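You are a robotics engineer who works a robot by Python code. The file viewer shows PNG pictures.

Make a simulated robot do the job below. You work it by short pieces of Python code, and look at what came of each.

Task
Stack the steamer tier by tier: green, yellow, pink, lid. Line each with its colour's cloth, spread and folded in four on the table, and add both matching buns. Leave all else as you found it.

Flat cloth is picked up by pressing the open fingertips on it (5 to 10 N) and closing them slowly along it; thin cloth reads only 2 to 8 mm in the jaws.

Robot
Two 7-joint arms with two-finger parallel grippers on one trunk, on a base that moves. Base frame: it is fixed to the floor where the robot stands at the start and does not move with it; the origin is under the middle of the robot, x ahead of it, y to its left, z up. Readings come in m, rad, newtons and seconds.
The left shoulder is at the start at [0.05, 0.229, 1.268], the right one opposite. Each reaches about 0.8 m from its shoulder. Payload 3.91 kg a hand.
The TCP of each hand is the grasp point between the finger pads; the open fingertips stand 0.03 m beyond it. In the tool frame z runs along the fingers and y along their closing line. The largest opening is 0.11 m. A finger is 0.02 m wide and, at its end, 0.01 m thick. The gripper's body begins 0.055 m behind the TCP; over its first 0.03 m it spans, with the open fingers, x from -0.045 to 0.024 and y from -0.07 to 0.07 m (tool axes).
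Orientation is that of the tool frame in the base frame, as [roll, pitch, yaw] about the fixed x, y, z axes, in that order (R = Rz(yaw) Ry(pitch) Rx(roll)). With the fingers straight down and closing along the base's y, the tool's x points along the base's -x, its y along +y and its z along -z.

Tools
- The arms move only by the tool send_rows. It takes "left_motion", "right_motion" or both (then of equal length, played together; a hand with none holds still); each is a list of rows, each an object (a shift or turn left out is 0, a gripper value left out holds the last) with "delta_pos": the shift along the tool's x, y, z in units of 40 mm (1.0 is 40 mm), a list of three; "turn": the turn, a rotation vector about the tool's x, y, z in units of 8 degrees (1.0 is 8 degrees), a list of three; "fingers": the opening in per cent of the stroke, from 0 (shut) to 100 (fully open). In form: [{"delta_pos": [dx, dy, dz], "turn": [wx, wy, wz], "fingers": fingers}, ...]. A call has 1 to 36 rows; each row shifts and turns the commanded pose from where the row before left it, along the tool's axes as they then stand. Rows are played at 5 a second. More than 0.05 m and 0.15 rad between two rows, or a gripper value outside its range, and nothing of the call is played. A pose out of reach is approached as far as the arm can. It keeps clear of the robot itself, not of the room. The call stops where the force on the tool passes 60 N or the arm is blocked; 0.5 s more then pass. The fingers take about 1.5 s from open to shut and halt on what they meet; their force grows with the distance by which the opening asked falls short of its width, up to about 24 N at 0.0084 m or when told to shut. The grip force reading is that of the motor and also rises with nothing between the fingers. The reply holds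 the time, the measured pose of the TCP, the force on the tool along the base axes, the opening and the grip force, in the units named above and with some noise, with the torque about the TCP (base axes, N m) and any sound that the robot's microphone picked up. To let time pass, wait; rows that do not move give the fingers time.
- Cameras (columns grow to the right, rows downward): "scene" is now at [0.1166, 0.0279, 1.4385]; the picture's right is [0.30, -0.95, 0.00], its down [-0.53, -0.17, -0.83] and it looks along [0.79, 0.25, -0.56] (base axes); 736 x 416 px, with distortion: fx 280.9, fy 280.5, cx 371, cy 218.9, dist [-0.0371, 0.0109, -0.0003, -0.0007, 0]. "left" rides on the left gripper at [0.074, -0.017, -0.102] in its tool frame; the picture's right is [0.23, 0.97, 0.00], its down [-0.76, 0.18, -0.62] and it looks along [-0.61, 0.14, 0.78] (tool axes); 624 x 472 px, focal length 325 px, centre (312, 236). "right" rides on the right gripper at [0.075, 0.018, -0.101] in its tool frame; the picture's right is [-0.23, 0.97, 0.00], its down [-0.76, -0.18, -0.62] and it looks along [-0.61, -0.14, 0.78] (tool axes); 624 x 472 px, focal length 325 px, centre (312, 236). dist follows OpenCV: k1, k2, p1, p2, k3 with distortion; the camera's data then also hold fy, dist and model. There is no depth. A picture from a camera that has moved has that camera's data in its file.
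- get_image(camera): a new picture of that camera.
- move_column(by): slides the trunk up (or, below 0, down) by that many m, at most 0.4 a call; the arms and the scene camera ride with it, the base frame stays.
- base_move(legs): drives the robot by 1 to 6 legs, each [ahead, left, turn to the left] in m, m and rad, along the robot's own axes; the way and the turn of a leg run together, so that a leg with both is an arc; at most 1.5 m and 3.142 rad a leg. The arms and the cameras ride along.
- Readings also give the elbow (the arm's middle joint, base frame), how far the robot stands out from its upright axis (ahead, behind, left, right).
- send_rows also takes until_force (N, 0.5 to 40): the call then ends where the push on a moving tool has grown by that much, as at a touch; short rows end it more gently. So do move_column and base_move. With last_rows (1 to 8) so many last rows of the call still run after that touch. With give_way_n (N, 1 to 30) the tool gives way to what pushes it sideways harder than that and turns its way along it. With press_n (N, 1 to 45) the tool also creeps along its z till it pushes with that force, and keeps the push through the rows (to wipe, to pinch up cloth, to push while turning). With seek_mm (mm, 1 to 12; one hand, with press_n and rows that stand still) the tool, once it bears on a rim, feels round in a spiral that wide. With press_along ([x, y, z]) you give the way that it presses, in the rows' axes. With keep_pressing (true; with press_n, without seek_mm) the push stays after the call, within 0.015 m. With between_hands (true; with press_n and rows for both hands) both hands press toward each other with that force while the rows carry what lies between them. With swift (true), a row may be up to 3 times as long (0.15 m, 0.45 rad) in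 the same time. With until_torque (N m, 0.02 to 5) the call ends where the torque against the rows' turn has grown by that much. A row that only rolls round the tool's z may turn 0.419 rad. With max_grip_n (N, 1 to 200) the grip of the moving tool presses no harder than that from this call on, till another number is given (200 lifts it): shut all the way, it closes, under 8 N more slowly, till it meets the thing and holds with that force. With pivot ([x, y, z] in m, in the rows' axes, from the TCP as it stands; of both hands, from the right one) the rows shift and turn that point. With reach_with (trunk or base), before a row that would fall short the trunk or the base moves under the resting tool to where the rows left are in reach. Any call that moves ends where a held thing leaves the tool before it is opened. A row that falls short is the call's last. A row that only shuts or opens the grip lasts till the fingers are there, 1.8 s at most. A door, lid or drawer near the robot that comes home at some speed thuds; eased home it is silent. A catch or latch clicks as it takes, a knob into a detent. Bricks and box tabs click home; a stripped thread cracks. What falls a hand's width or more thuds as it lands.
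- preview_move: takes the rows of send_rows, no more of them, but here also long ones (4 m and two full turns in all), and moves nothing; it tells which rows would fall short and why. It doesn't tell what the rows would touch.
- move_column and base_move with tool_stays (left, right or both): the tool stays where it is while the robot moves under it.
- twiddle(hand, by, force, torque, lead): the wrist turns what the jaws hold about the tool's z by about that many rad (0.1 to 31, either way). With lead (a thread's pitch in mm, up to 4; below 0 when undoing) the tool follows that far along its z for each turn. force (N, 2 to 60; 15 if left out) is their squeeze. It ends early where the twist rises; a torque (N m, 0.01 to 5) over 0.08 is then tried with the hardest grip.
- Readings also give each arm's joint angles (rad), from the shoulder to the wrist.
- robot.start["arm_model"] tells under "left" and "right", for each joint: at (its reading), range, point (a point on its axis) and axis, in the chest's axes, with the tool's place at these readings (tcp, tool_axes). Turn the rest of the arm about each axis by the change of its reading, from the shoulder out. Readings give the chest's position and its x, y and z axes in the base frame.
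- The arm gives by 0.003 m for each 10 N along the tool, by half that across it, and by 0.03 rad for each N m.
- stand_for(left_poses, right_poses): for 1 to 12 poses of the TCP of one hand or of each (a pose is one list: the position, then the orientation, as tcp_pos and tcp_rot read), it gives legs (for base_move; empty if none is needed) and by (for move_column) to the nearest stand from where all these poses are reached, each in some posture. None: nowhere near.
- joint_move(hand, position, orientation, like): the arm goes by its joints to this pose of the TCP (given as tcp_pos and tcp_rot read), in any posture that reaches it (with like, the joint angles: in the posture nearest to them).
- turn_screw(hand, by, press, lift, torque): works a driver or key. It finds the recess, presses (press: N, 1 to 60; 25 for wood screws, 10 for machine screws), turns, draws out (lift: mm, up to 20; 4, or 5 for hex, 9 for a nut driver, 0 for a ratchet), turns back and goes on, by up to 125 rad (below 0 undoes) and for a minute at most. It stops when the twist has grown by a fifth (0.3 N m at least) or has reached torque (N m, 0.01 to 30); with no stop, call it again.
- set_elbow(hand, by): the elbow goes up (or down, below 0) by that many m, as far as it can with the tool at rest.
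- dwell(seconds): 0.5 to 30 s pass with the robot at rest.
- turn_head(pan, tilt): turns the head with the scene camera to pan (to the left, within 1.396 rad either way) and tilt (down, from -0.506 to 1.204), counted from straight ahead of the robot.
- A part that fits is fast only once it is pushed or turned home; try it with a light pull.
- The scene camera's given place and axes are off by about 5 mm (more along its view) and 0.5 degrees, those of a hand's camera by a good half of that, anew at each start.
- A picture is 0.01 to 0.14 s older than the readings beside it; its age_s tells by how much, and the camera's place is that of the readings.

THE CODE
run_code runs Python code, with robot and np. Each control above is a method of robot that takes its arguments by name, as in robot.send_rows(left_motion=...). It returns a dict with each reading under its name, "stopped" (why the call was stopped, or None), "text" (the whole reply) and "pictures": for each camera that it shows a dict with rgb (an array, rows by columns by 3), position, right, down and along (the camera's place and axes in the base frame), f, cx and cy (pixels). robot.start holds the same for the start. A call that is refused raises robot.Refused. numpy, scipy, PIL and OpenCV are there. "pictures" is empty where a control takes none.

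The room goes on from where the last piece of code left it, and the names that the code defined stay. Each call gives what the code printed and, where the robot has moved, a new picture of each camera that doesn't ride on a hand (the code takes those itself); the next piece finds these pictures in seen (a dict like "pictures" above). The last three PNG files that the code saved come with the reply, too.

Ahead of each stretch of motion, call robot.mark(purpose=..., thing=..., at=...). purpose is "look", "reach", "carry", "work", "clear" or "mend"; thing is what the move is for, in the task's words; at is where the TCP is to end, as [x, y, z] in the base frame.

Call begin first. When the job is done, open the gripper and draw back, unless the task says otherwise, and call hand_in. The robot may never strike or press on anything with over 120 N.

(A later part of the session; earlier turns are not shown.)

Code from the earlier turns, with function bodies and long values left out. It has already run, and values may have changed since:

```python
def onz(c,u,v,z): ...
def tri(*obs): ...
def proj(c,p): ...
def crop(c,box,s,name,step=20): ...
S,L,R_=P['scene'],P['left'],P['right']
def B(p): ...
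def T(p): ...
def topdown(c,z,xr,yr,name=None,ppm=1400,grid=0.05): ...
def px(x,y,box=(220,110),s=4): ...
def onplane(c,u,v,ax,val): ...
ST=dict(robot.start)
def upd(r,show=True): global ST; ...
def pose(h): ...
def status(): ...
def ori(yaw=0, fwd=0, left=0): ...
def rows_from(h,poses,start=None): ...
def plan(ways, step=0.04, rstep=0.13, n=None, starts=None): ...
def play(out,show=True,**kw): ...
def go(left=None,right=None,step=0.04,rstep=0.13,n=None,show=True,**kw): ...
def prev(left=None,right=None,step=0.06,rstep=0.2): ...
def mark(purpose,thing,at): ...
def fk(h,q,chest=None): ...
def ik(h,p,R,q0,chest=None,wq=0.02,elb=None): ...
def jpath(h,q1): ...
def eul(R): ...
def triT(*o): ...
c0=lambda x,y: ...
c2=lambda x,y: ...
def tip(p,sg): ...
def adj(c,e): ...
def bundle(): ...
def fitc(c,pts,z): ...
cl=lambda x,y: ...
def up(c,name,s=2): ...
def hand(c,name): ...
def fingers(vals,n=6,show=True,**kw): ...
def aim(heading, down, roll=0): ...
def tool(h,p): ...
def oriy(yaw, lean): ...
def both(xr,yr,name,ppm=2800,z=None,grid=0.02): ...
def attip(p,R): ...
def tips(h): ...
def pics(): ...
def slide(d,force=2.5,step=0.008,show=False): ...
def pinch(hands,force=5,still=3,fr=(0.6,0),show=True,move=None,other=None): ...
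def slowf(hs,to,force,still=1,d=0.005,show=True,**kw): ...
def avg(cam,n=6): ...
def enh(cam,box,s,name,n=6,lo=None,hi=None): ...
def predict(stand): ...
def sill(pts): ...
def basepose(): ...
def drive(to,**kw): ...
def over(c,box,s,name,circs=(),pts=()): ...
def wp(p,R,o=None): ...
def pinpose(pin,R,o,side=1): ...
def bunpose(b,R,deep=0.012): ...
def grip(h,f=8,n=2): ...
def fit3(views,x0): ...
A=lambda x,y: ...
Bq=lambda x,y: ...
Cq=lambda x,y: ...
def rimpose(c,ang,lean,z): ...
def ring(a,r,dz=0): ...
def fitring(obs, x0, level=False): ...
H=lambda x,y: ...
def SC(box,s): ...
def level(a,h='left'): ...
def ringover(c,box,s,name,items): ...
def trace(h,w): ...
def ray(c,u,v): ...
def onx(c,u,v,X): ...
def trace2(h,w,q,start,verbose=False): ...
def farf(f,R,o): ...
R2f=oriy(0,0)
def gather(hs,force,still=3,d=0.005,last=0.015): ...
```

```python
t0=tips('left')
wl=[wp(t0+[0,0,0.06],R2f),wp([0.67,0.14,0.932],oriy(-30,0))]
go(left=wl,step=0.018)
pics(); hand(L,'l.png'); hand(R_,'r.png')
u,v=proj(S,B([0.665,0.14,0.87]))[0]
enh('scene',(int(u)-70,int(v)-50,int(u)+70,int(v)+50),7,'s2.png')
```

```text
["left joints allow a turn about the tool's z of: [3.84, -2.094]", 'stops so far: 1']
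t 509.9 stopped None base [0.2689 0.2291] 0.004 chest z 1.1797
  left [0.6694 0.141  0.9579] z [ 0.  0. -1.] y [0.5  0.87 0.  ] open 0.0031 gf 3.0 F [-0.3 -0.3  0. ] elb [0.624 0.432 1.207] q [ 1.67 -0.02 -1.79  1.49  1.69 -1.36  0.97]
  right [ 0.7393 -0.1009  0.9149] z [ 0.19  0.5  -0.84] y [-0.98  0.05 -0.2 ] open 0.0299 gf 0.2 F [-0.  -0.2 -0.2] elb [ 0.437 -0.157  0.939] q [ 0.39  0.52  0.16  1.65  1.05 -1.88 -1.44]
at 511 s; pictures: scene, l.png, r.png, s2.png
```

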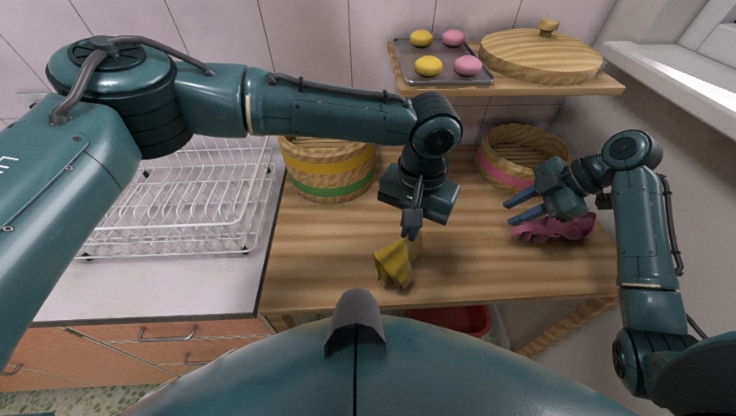

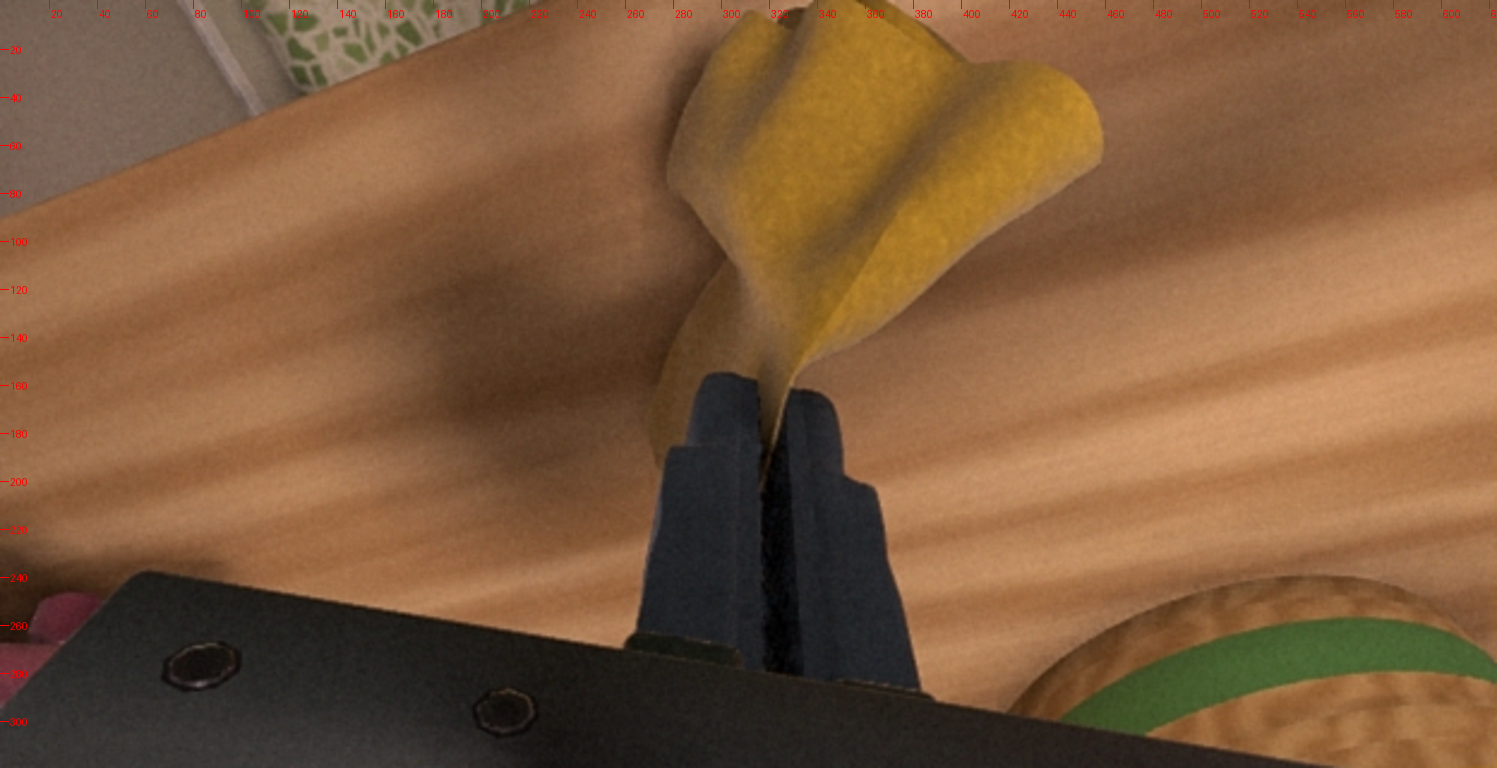

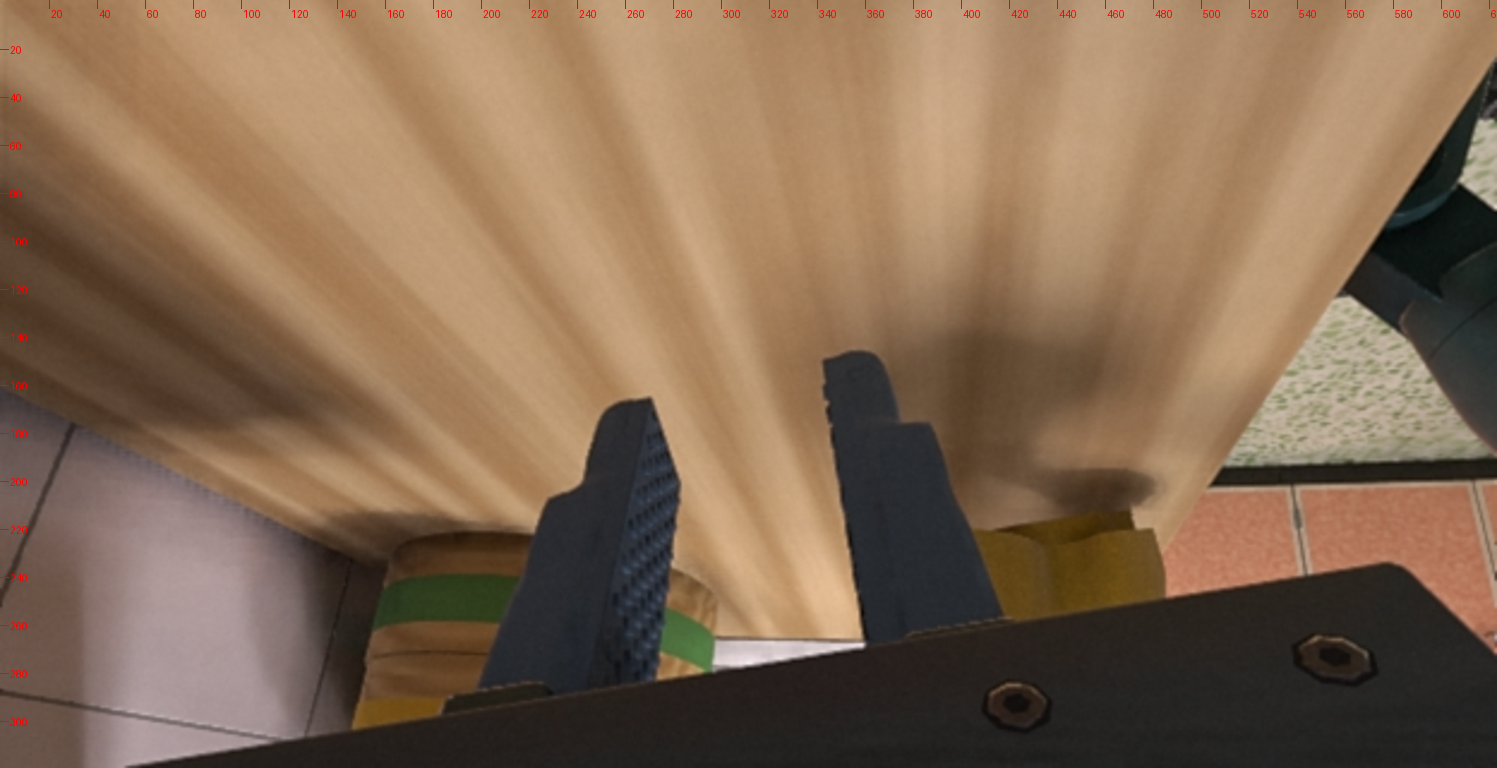

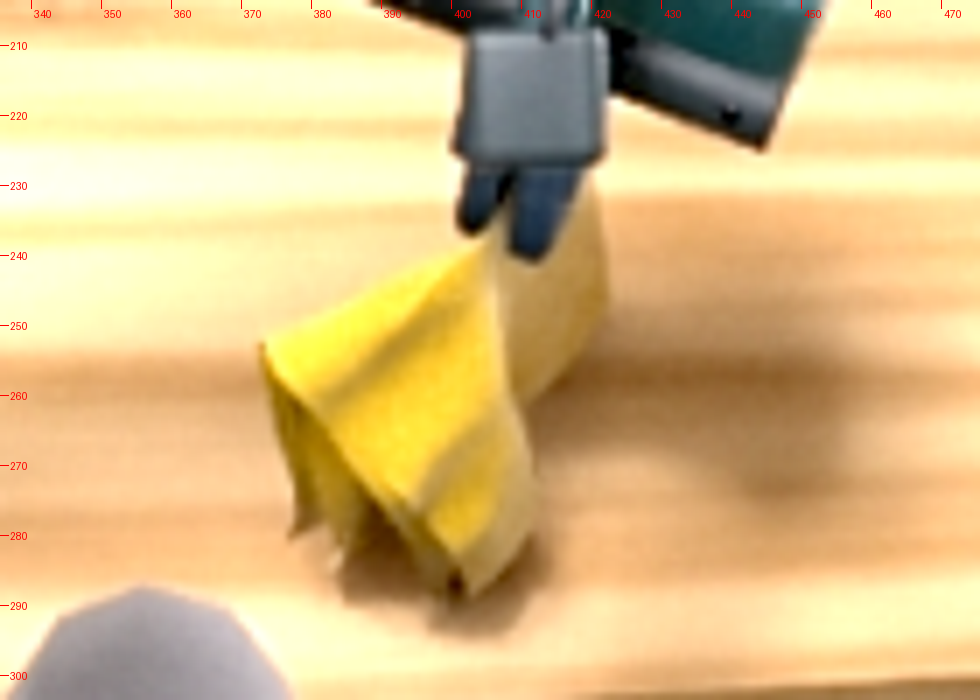

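```python
wl=[wp([0.60,0.175,0.945],ori(-70,0,-5)),wp([0.556,0.19,0.935],ori(-90,-3,-8)),wp([0.558,0.19,0.872],ori(-90,-8,-8))]
trace('left',wl);prev(left=wl)
mark('work','yellow cloth',attip([0.72,0.19,0.815],ori(-90,-30,-3)))
go(left=wl,step=0.02)
pics(); hand(L,'l.png')
wl=[wp([0.60,0.19,0.848],ori(-90,-18,-6)),wp([0.66,0.19,0.828],ori(-90,-28,-4)),wp([0.715,0.19,0.815],ori(-90,-32,-3))]
trace('left',wl);prev(left=wl)
```

```text
left sill 0.475 err 0.0 0.0 end q [ 1.53  0.23 -1.84  1.96  1.55 -1.17  0.14] elbow [0.621 0.51  1.162] wrist [0.589 0.22  1.088]
every row is in reach
["left joints allow a turn about the tool's z of: [3.142, -2.793]", 'stops so far: 1']
t 514.0 stopped None base [0.2689 0.2291] 0.004 chest z 1.176
  left [0.5621 0.1944 0.901 ] z [-0.14 -0.14 -0.98] y [ 0.99 -0.01 -0.14] open 0.0031 gf 3.6 F [-0.3 -0.3 -0.4] elb [0.622 0.51  1.162] q [ 1.54  0.23 -1.84  1.97  1.56 -1.16  0.14]
  right [ 0.7394 -0.1009  0.915 ] z [ 0.2   0.5  -0.84] y [-0.98  0.05 -0.2 ] open 0.0299 gf 0.2 F [ 0.2 -0.1 -0.1] elb [ 0.439 -0.158  0.936] q [ 0.39  0.52  0.16  1.65  1.05 -1.89 -1.44]
left sill 0.535 err 0.0 0.0 end q [ 1.29 -0.2  -1.75  0.5   1.95 -1.67 -0.89] elbow [0.603 0.376 1.09 ] wrist [0.831 0.201 1.001]
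every row is in reach
at 515 s; pictures: scene, l.png
```

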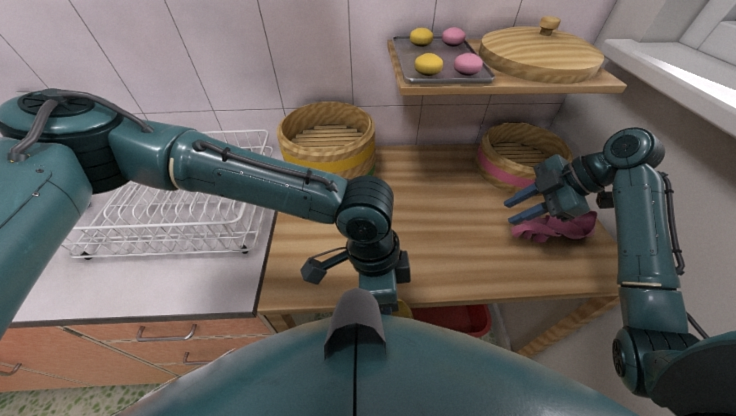

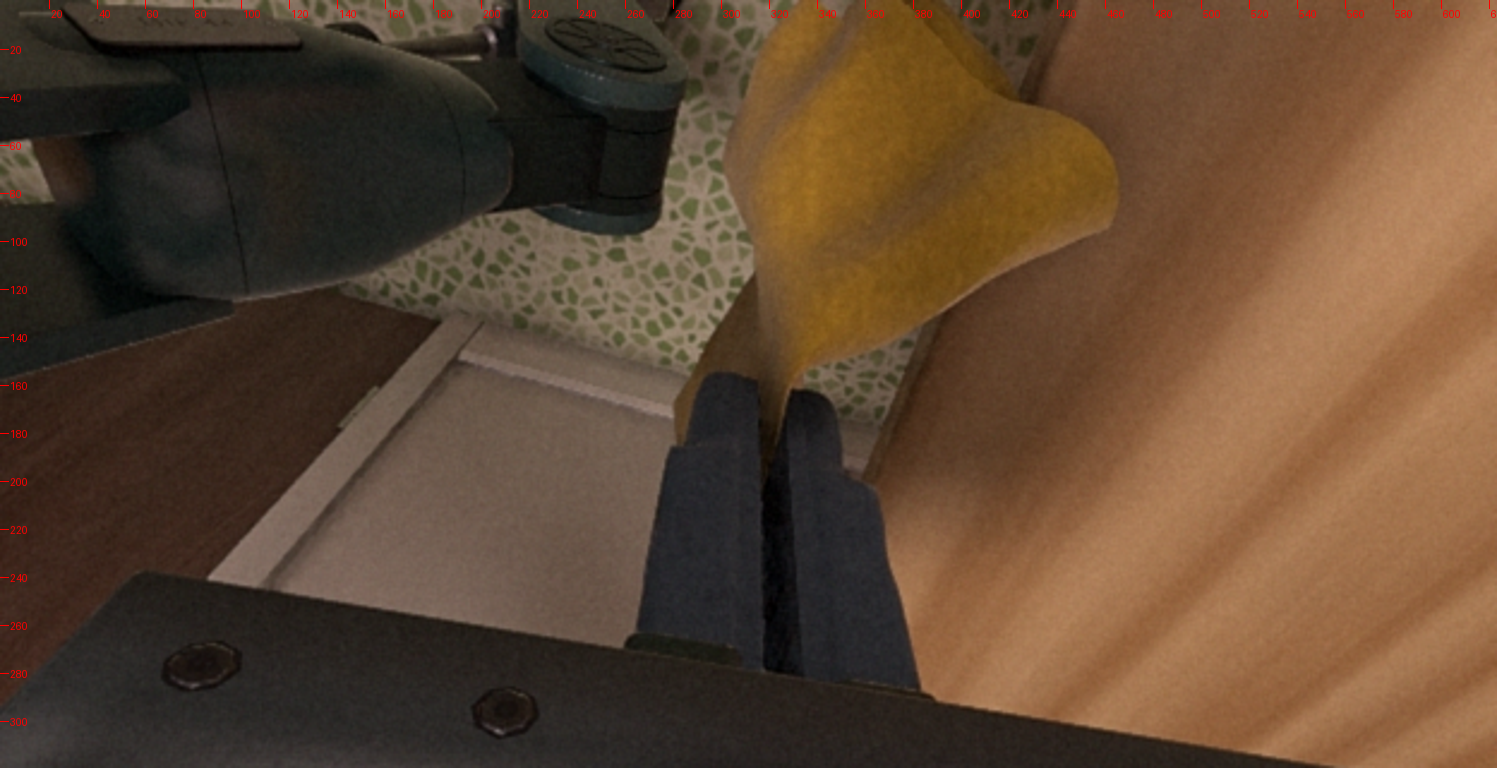

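```python
wl=[wp([0.62,0.19,0.86],ori(-90,-10,-4)),wp([0.685,0.19,0.848],ori(-90,-14,0))]
go(left=wl,step=0.012)
pics(); hand(L,'l.png'); hand(R_,'r.png')
u,v=proj(S,B([0.66,0.2,0.82]))[0]
enh('scene',(int(u)-70,int(v)-50,int(u)+70,int(v)+50),7,'s2.png')
```

```text
["left joints allow a turn about the tool's z of: [2.618, -3.491]", 'stops so far: 1']
t 517.8 stopped None base [0.2689 0.2291] 0.004 chest z 1.1783
  left [0.6914 0.1896 0.8776] z [-0.24  0.   -0.97] y [ 0.97 -0.01 -0.24] open 0.0031 gf 3.1 F [-0.6 -0.1 -0.1] elb [0.624 0.455 1.145] q [ 1.48  0.05 -1.83  1.28  1.79 -1.38 -0.39]
  right [ 0.7395 -0.1009  0.9146] z [ 0.2   0.5  -0.84] y [-0.98  0.05 -0.2 ] open 0.0299 gf 0.0 F [ 0.2 -0.2  0.2] elb [ 0.438 -0.158  0.938] q [ 0.39  0.52  0.16  1.65  1.05 -1.88 -1.44]
at 518 s; pictures: scene, l.png, r.png, s2.png
```

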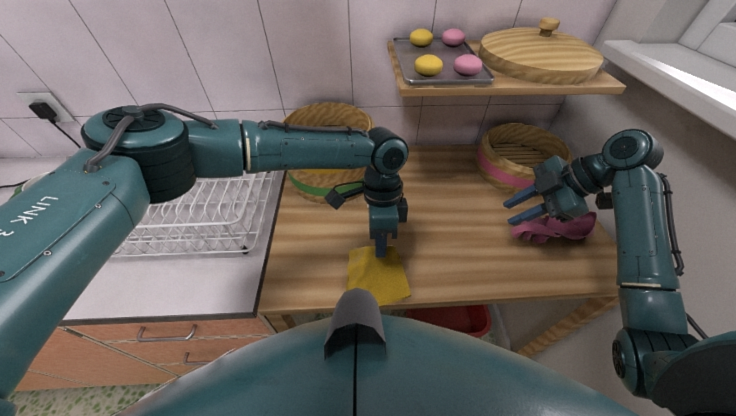

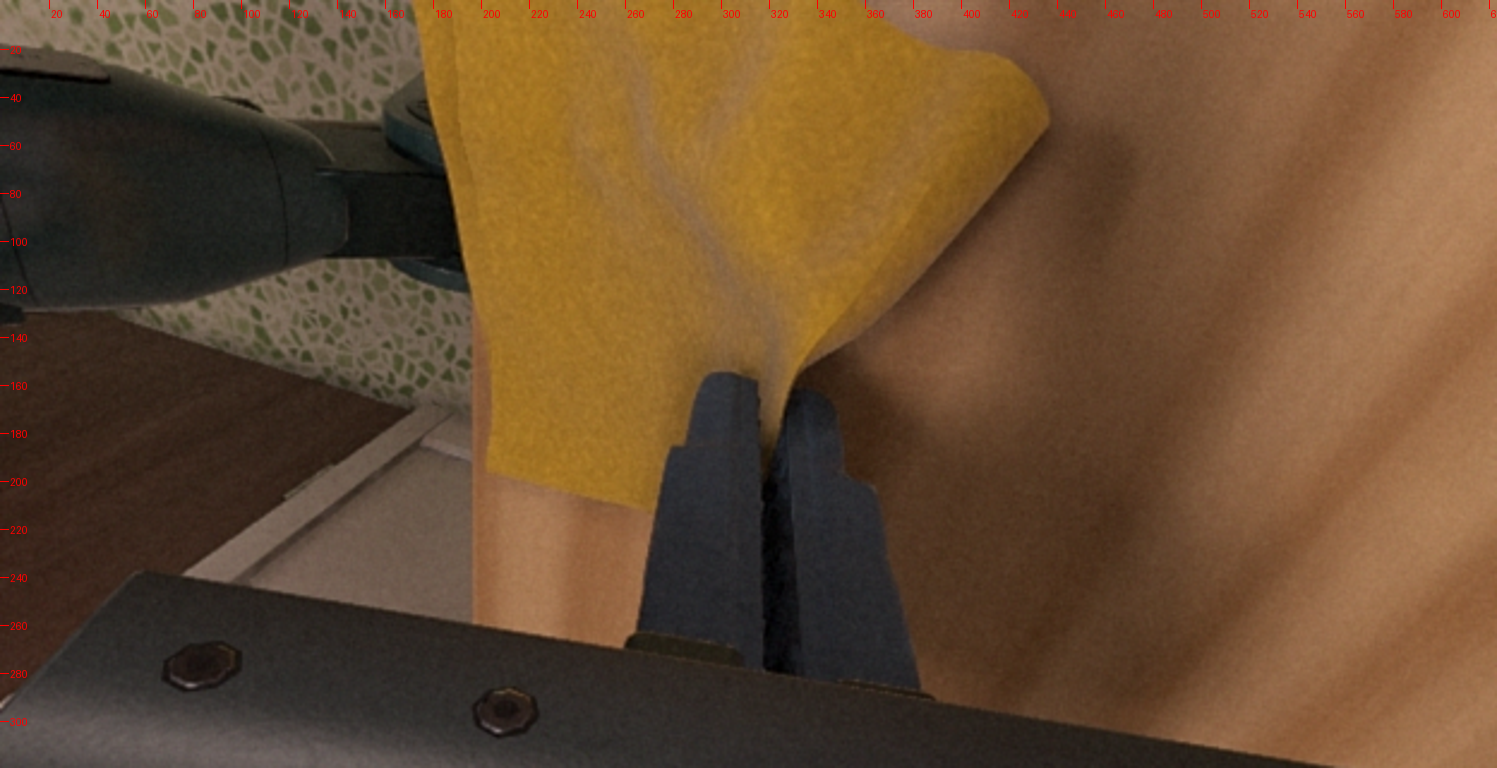

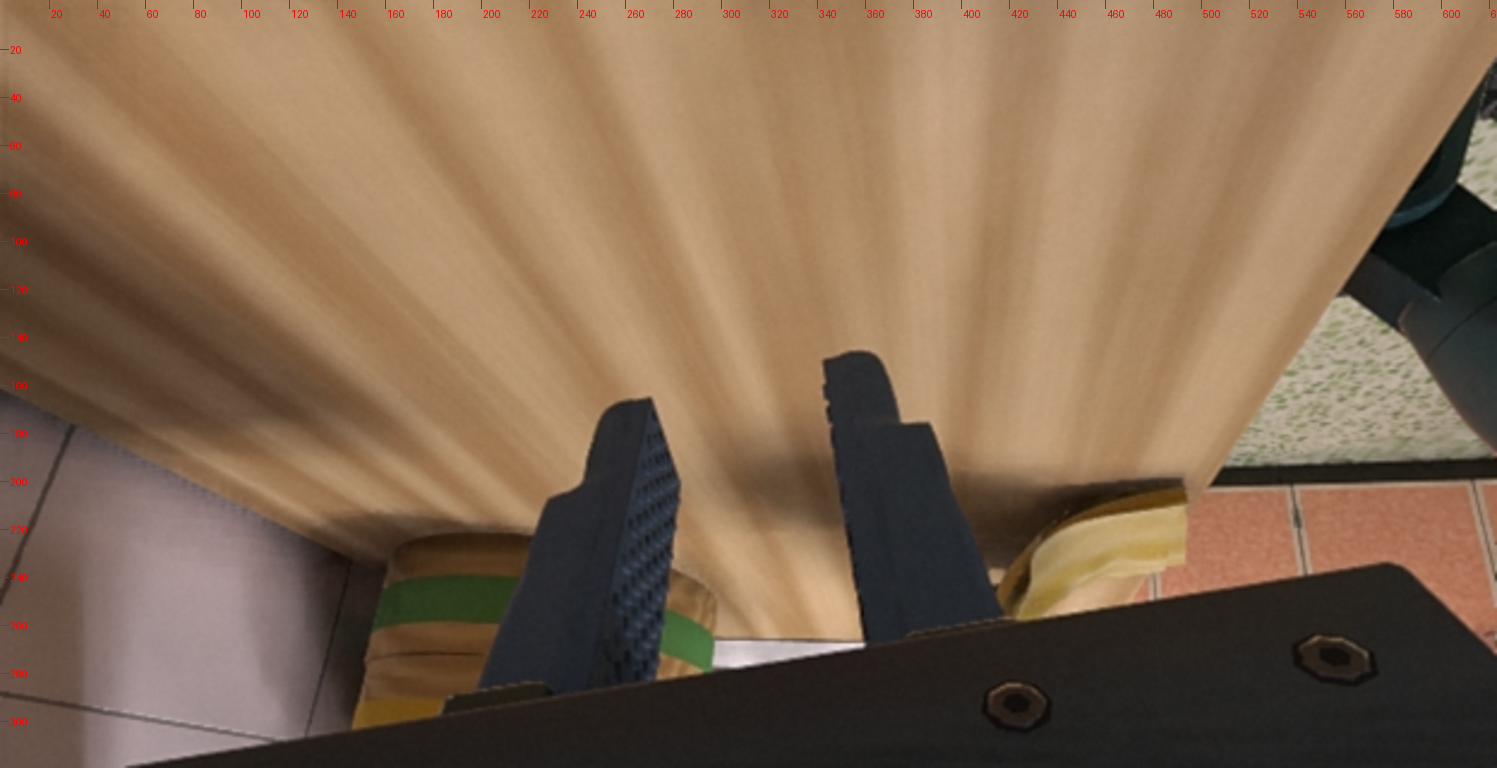

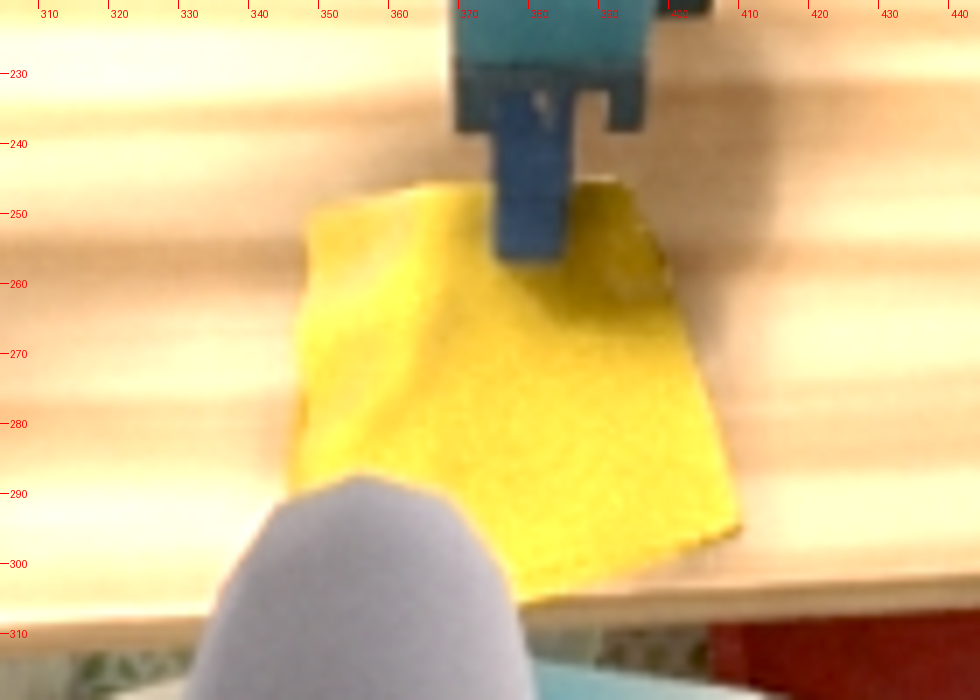

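```python
wl=[wp([0.712,0.192,0.828],ori(-92,-22,-2)),wp([0.728,0.196,0.814],ori(-93,-27,-3))]
trace('left',wl);prev(left=wl)
go(left=wl,step=0.01)
pics(); hand(L,'l.png'); hand(R_,'r.png')
topdown(S,0.803,(0.56,0.80),(0.08,0.34),'td.png',3600,0.02)
```

```text
left sill 0.523 err 0.0 0.0 end q [ 1.32 -0.14 -1.77  0.61  1.92 -1.58 -0.9 ] elbow [0.61  0.394 1.098] wrist [0.828 0.207 1.01 ]
every row is in reach
["left joints allow a turn about the tool's z of: [2.094, -4.014]", 'stops so far: 1']
t 520.0 stopped None base [0.2689 0.2291] 0.004 chest z 1.1784
  left [0.742  0.1978 0.8409] z [-0.45 -0.05 -0.89] y [ 0.89 -0.05 -0.45] open 0.003 gf 3.2 F [-0.5 -0.7 -0.2] elb [0.609 0.394 1.098] q [ 1.32 -0.14 -1.77  0.61  1.91 -1.59 -0.89]
  right [ 0.7396 -0.1011  0.9149] z [ 0.19  0.5  -0.84] y [-0.98  0.05 -0.2 ] open 0.0299 gf 0.1 F [-0.4 -0.3  0.1] elb [ 0.438 -0.158  0.938] q [ 0.39  0.52  0.16  1.65  1.05 -1.88 -1.44]
at 520 s; pictures: scene, l.png, r.png, td.png
```

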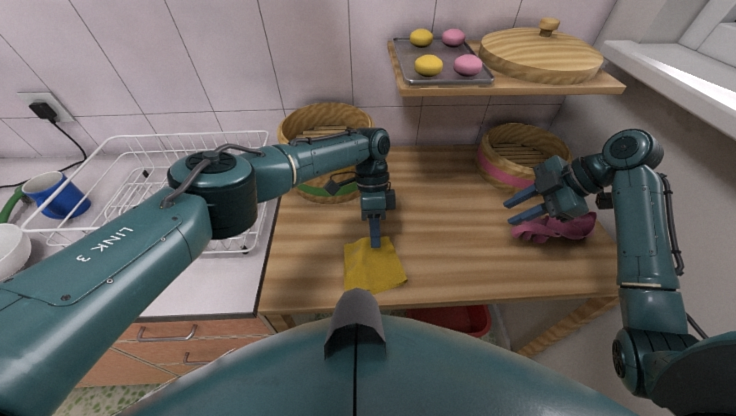

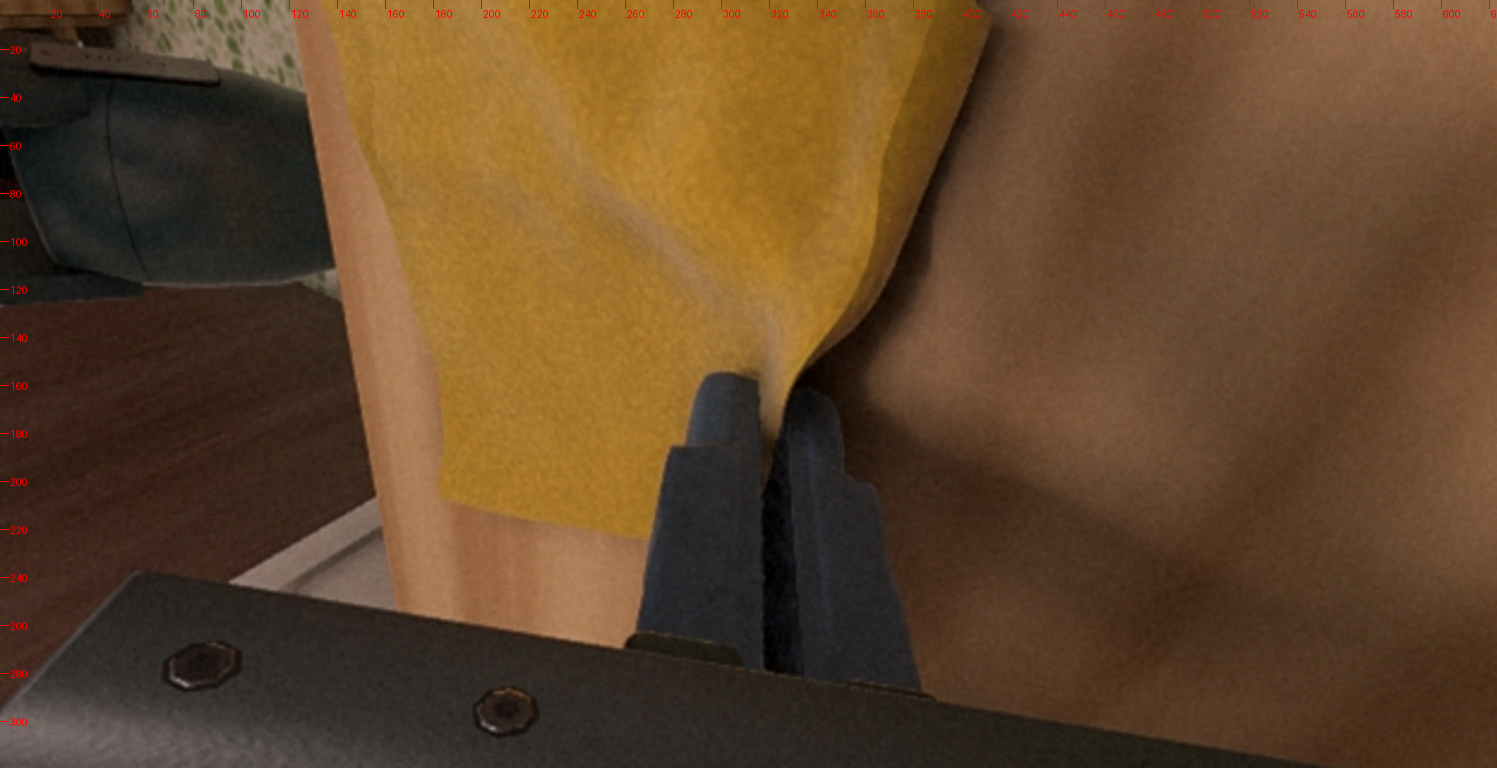

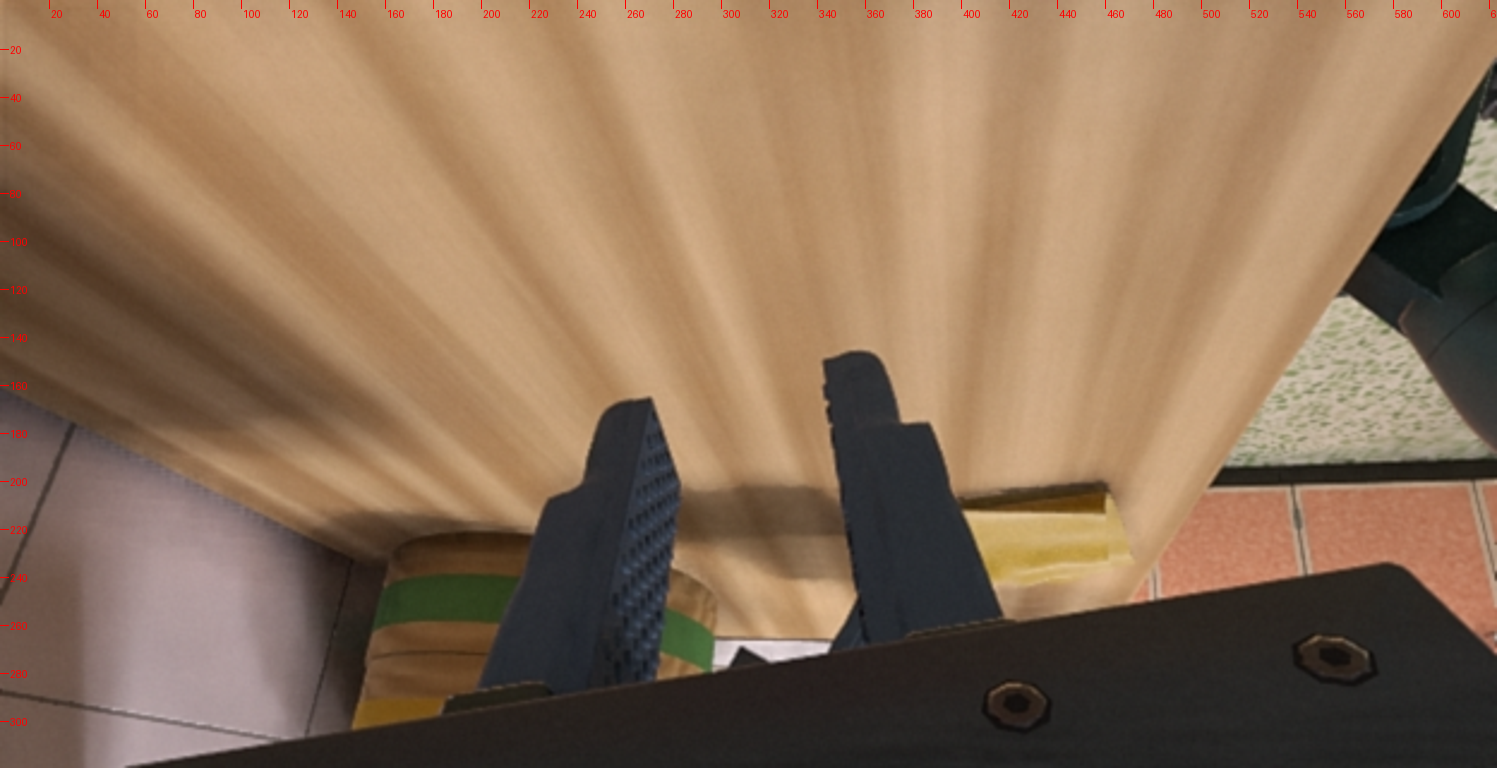

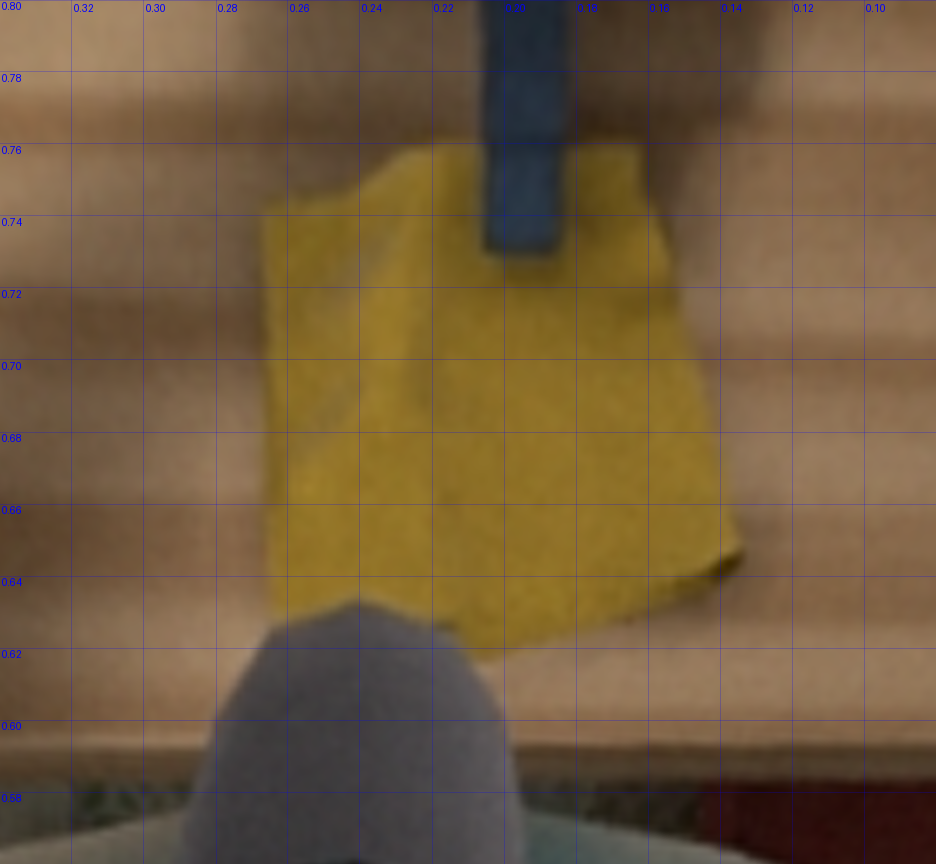

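```python
mark('clear','yellow cloth',[0.73,0.21,0.92])
upd(robot.send_rows(left_motion=[{'fingers':22}],max_grip_n=200),False)
t0=tips('left')
go(left=[wp(t0+[0.018,0.002,0.028],ori(-93,-18,-5),0.025),wp([0.735,0.215,0.885],ori(-90,0,-8),0.04)],step=0.018)
pics(); hand(L,'l.png'); hand(R_,'r.png')
topdown(S,0.803,(0.56,0.80),(0.08,0.34),'td.png',3600,0.02)
```

```text
["left joints allow a turn about the tool's z of: [2.618, -3.316]", 'stops so far: 1']
t 522.4 stopped None base [0.2689 0.2291] 0.004 chest z 1.1809
  left [0.7349 0.2186 0.9146] z [ 0.   -0.14 -0.99] y [ 1. -0.  0.] open 0.04 gf 0.0 F [-0.7 -0.2 -0.4] elb [0.621 0.514 1.175] q [ 1.57  0.24 -1.82  1.49  1.64 -1.2  -0.35]
  right [ 0.7396 -0.101   0.9148] z [ 0.2   0.5  -0.84] y [-0.98  0.05 -0.2 ] open 0.0299 gf 0.1 F [-0.1 -0.2 -0.3] elb [ 0.437 -0.157  0.94 ] q [ 0.38  0.52  0.16  1.65  1.05 -1.88 -1.44]
at 522 s; pictures: scene, l.png, r.png, td.png
```

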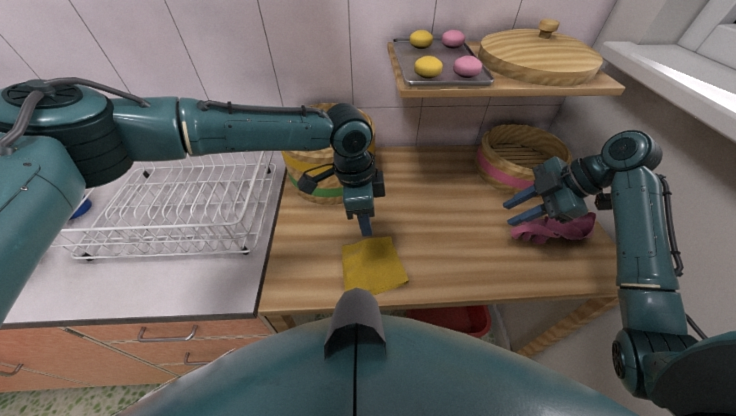

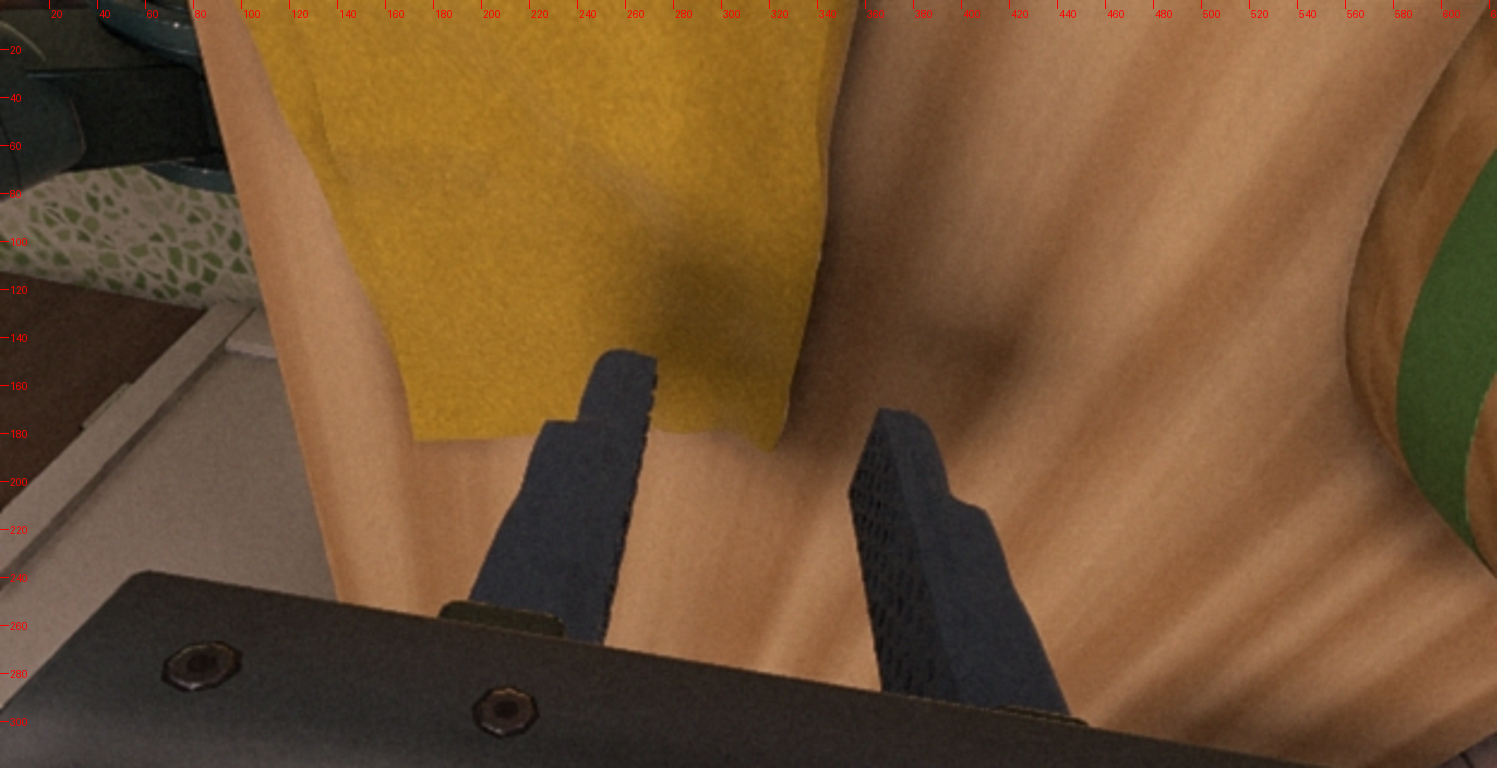

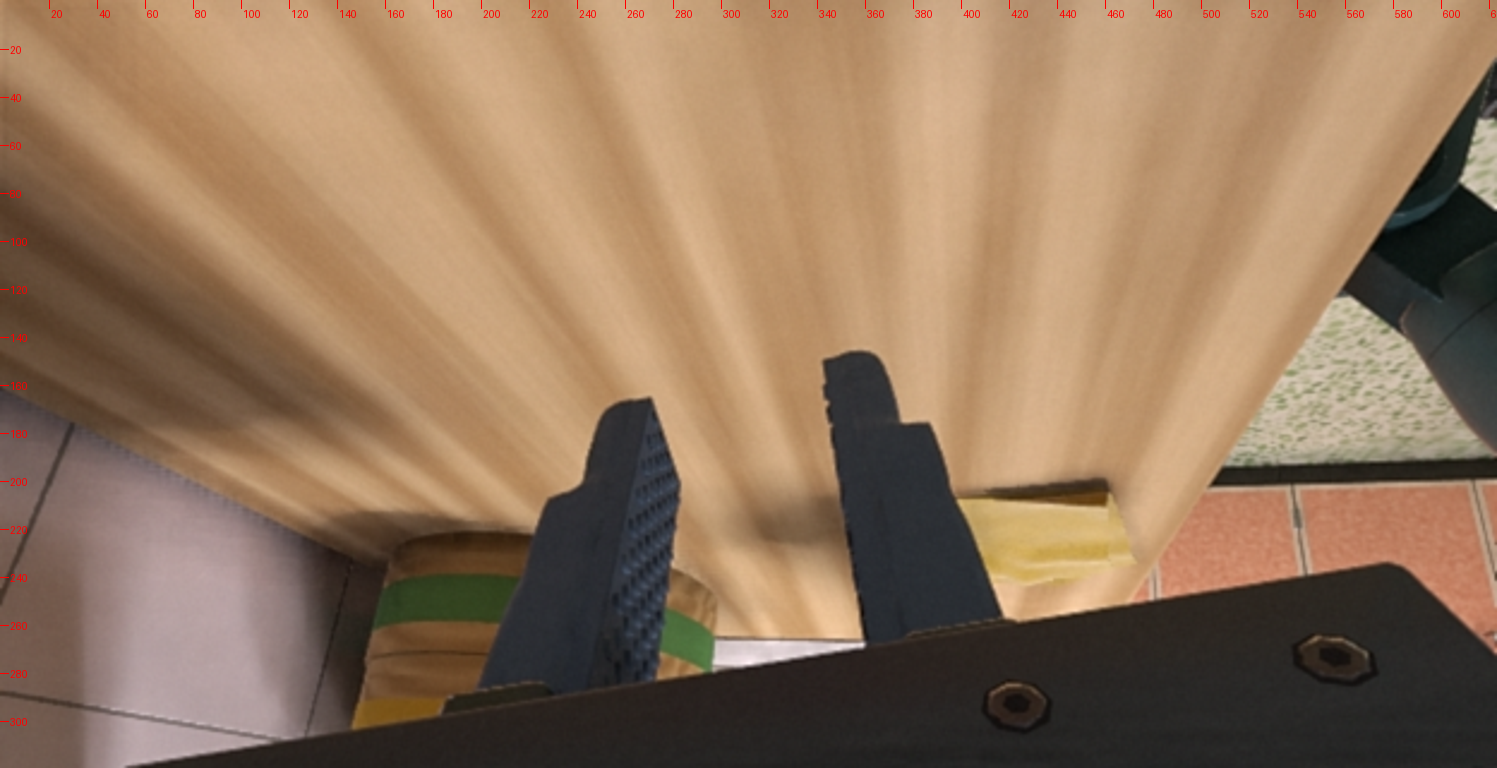

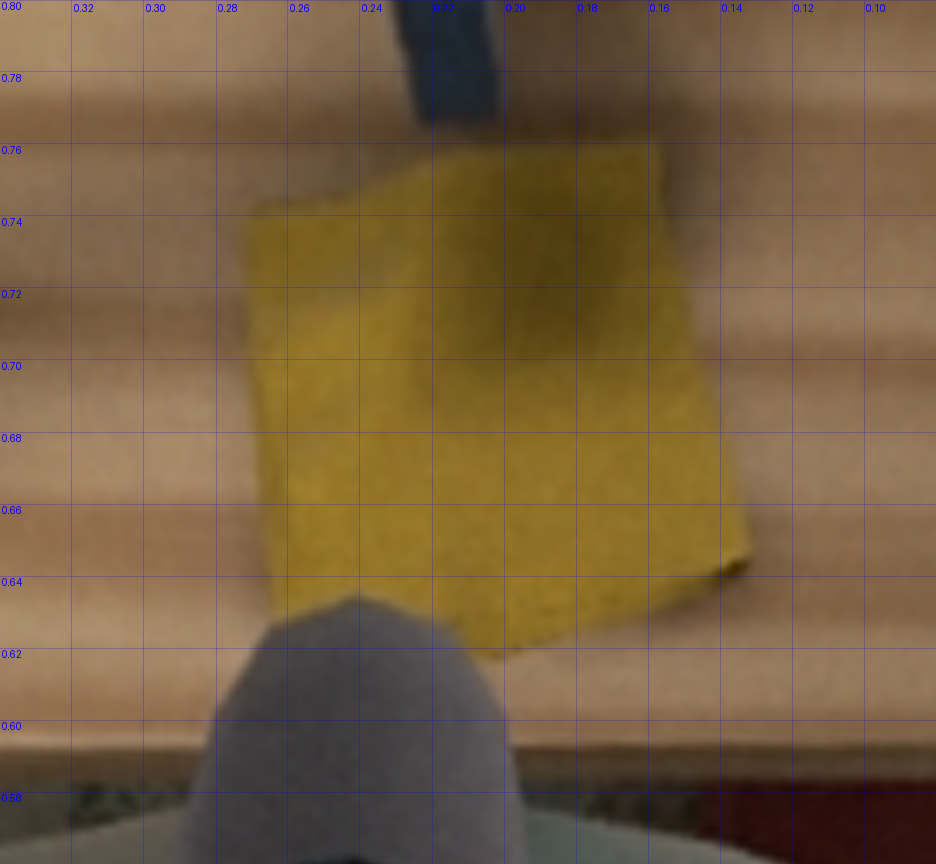

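```python
for uv in((345,50),(342,100),(330,160),(322,187)): print(uv,T(onz(L,*uv,0.812)).round(4))
Rk=oriy(-83,0)
tp=np.array([0.735,0.212,0.806])
mark('reach','yellow cloth',attip(tp,Rk))
go(left=[wp(tp+[0.002,0,0.03],Rk,0.044),wp(tp,Rk,0.044)],step=0.016)
pics(); hand(L,'l.png')
```

```text
(345, 50) [0.7418 0.2502 0.812 ]
(342, 100) [0.7481 0.2235 0.812 ]
(330, 160) [0.7522 0.1808 0.812 ]
(322, 187) [0.7526 0.1565 0.812 ]
["left joints allow a turn about the tool's z of: [2.793, -3.142]", 'stops so far: 1']
t 524.0 stopped None base [0.2689 0.2291] 0.004 chest z 1.1811
  left [0.7345 0.2123 0.8356] z [-0.  0. -1.] y [ 0.99  0.12 -0.  ] open 0.044 gf 0.1 F [-0.3 -0.2  0.1] elb [0.624 0.467 1.139] q [ 1.46  0.09 -1.93  1.31  1.56 -1.18 -0.22]
  right [ 0.7396 -0.1011  0.9149] z [ 0.19  0.5  -0.84] y [-0.98  0.05 -0.2 ] open 0.0299 gf 0.1 F [-0.  -0.2 -0.3] elb [ 0.437 -0.157  0.94 ] q [ 0.38  0.52  0.16  1.65  1.05 -1.88 -1.44]
at 524 s; pictures: scene, l.png
```

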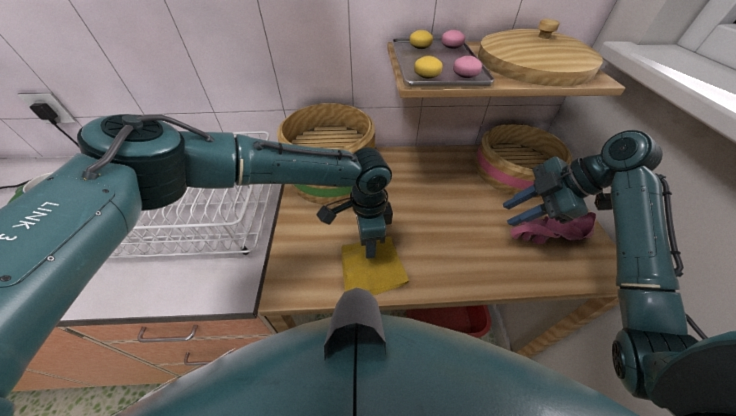

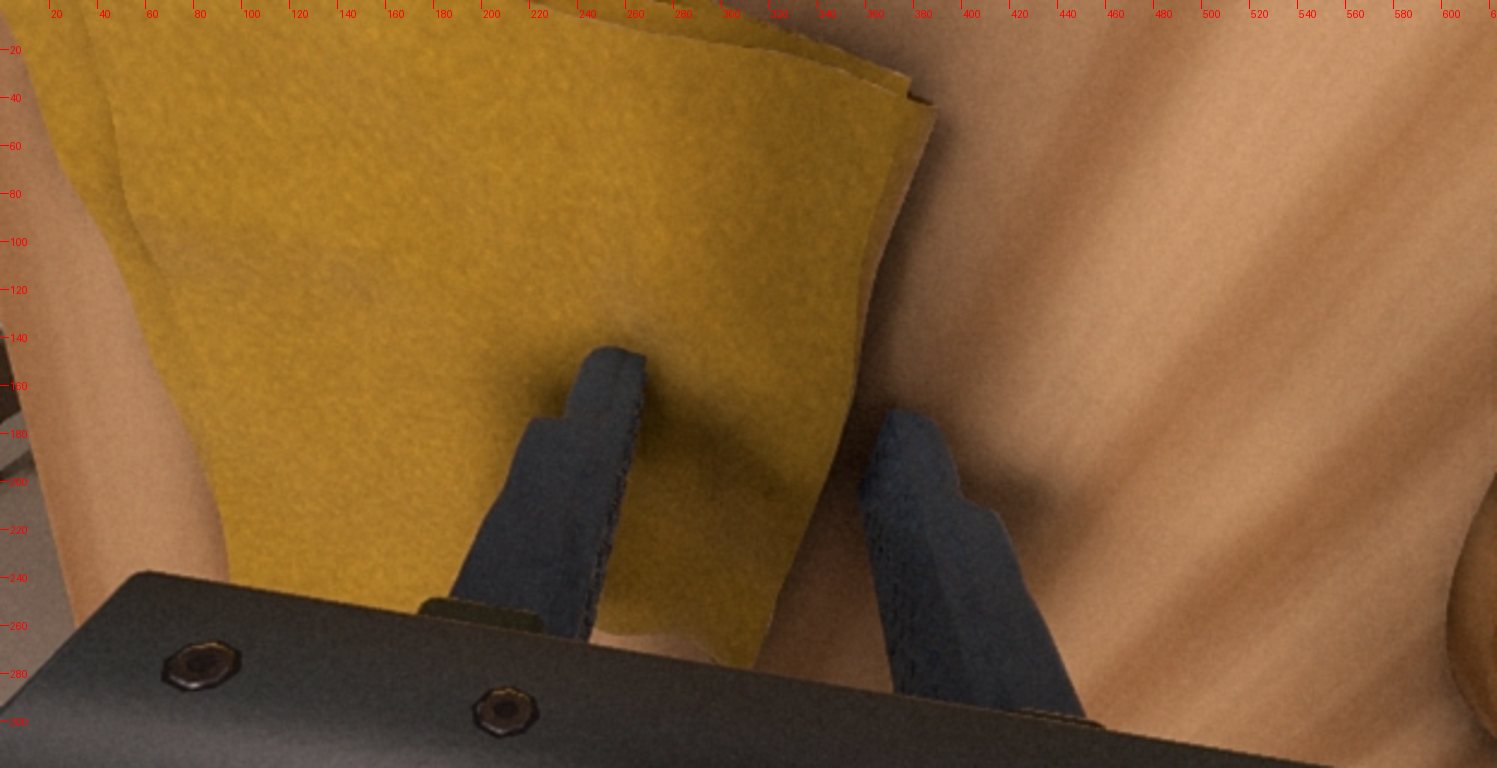

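```python
mark('carry','yellow cloth',[0.994,0.36,0.94])
go(left=[wp([0.735,0.212,0.803],Rk)],show=False)
slowf(['left'],0.014,8,still=3,d=0.005,show=False)
pics(); hand(L,'l0.png')
upd(robot.send_rows(left_motion=[{'fingers':0}],max_grip_n=200))
pics(); hand(L,'l.png')
```

```text
["left joints allow a turn about the tool's z of: [2.618, -3.142]", 'stops so far: 1']
['stops so far: 1']
t 528.6 stopped None base [0.2689 0.2291] 0.004 chest z 1.1808
  left [0.7361 0.2109 0.8299] z [-0. -0. -1.] y [ 0.99  0.12 -0.  ] open 0.0091 gf 24.4 F [-0.1 -0.9  5.7] elb [0.623 0.466 1.134] q [ 1.44  0.09 -1.93  1.28  1.55 -1.18 -0.23]
  right [ 0.7391 -0.101   0.9151] z [ 0.19  0.5  -0.84] y [-0.98  0.05 -0.2 ] open 0.0299 gf 0.1 F [-0.2 -0.2 -0.2] elb [ 0.437 -0.157  0.94 ] q [ 0.38  0.52  0.16  1.65  1.05 -1.88 -1.44]
at 529 s; pictures: scene, l0.png, l.png
```

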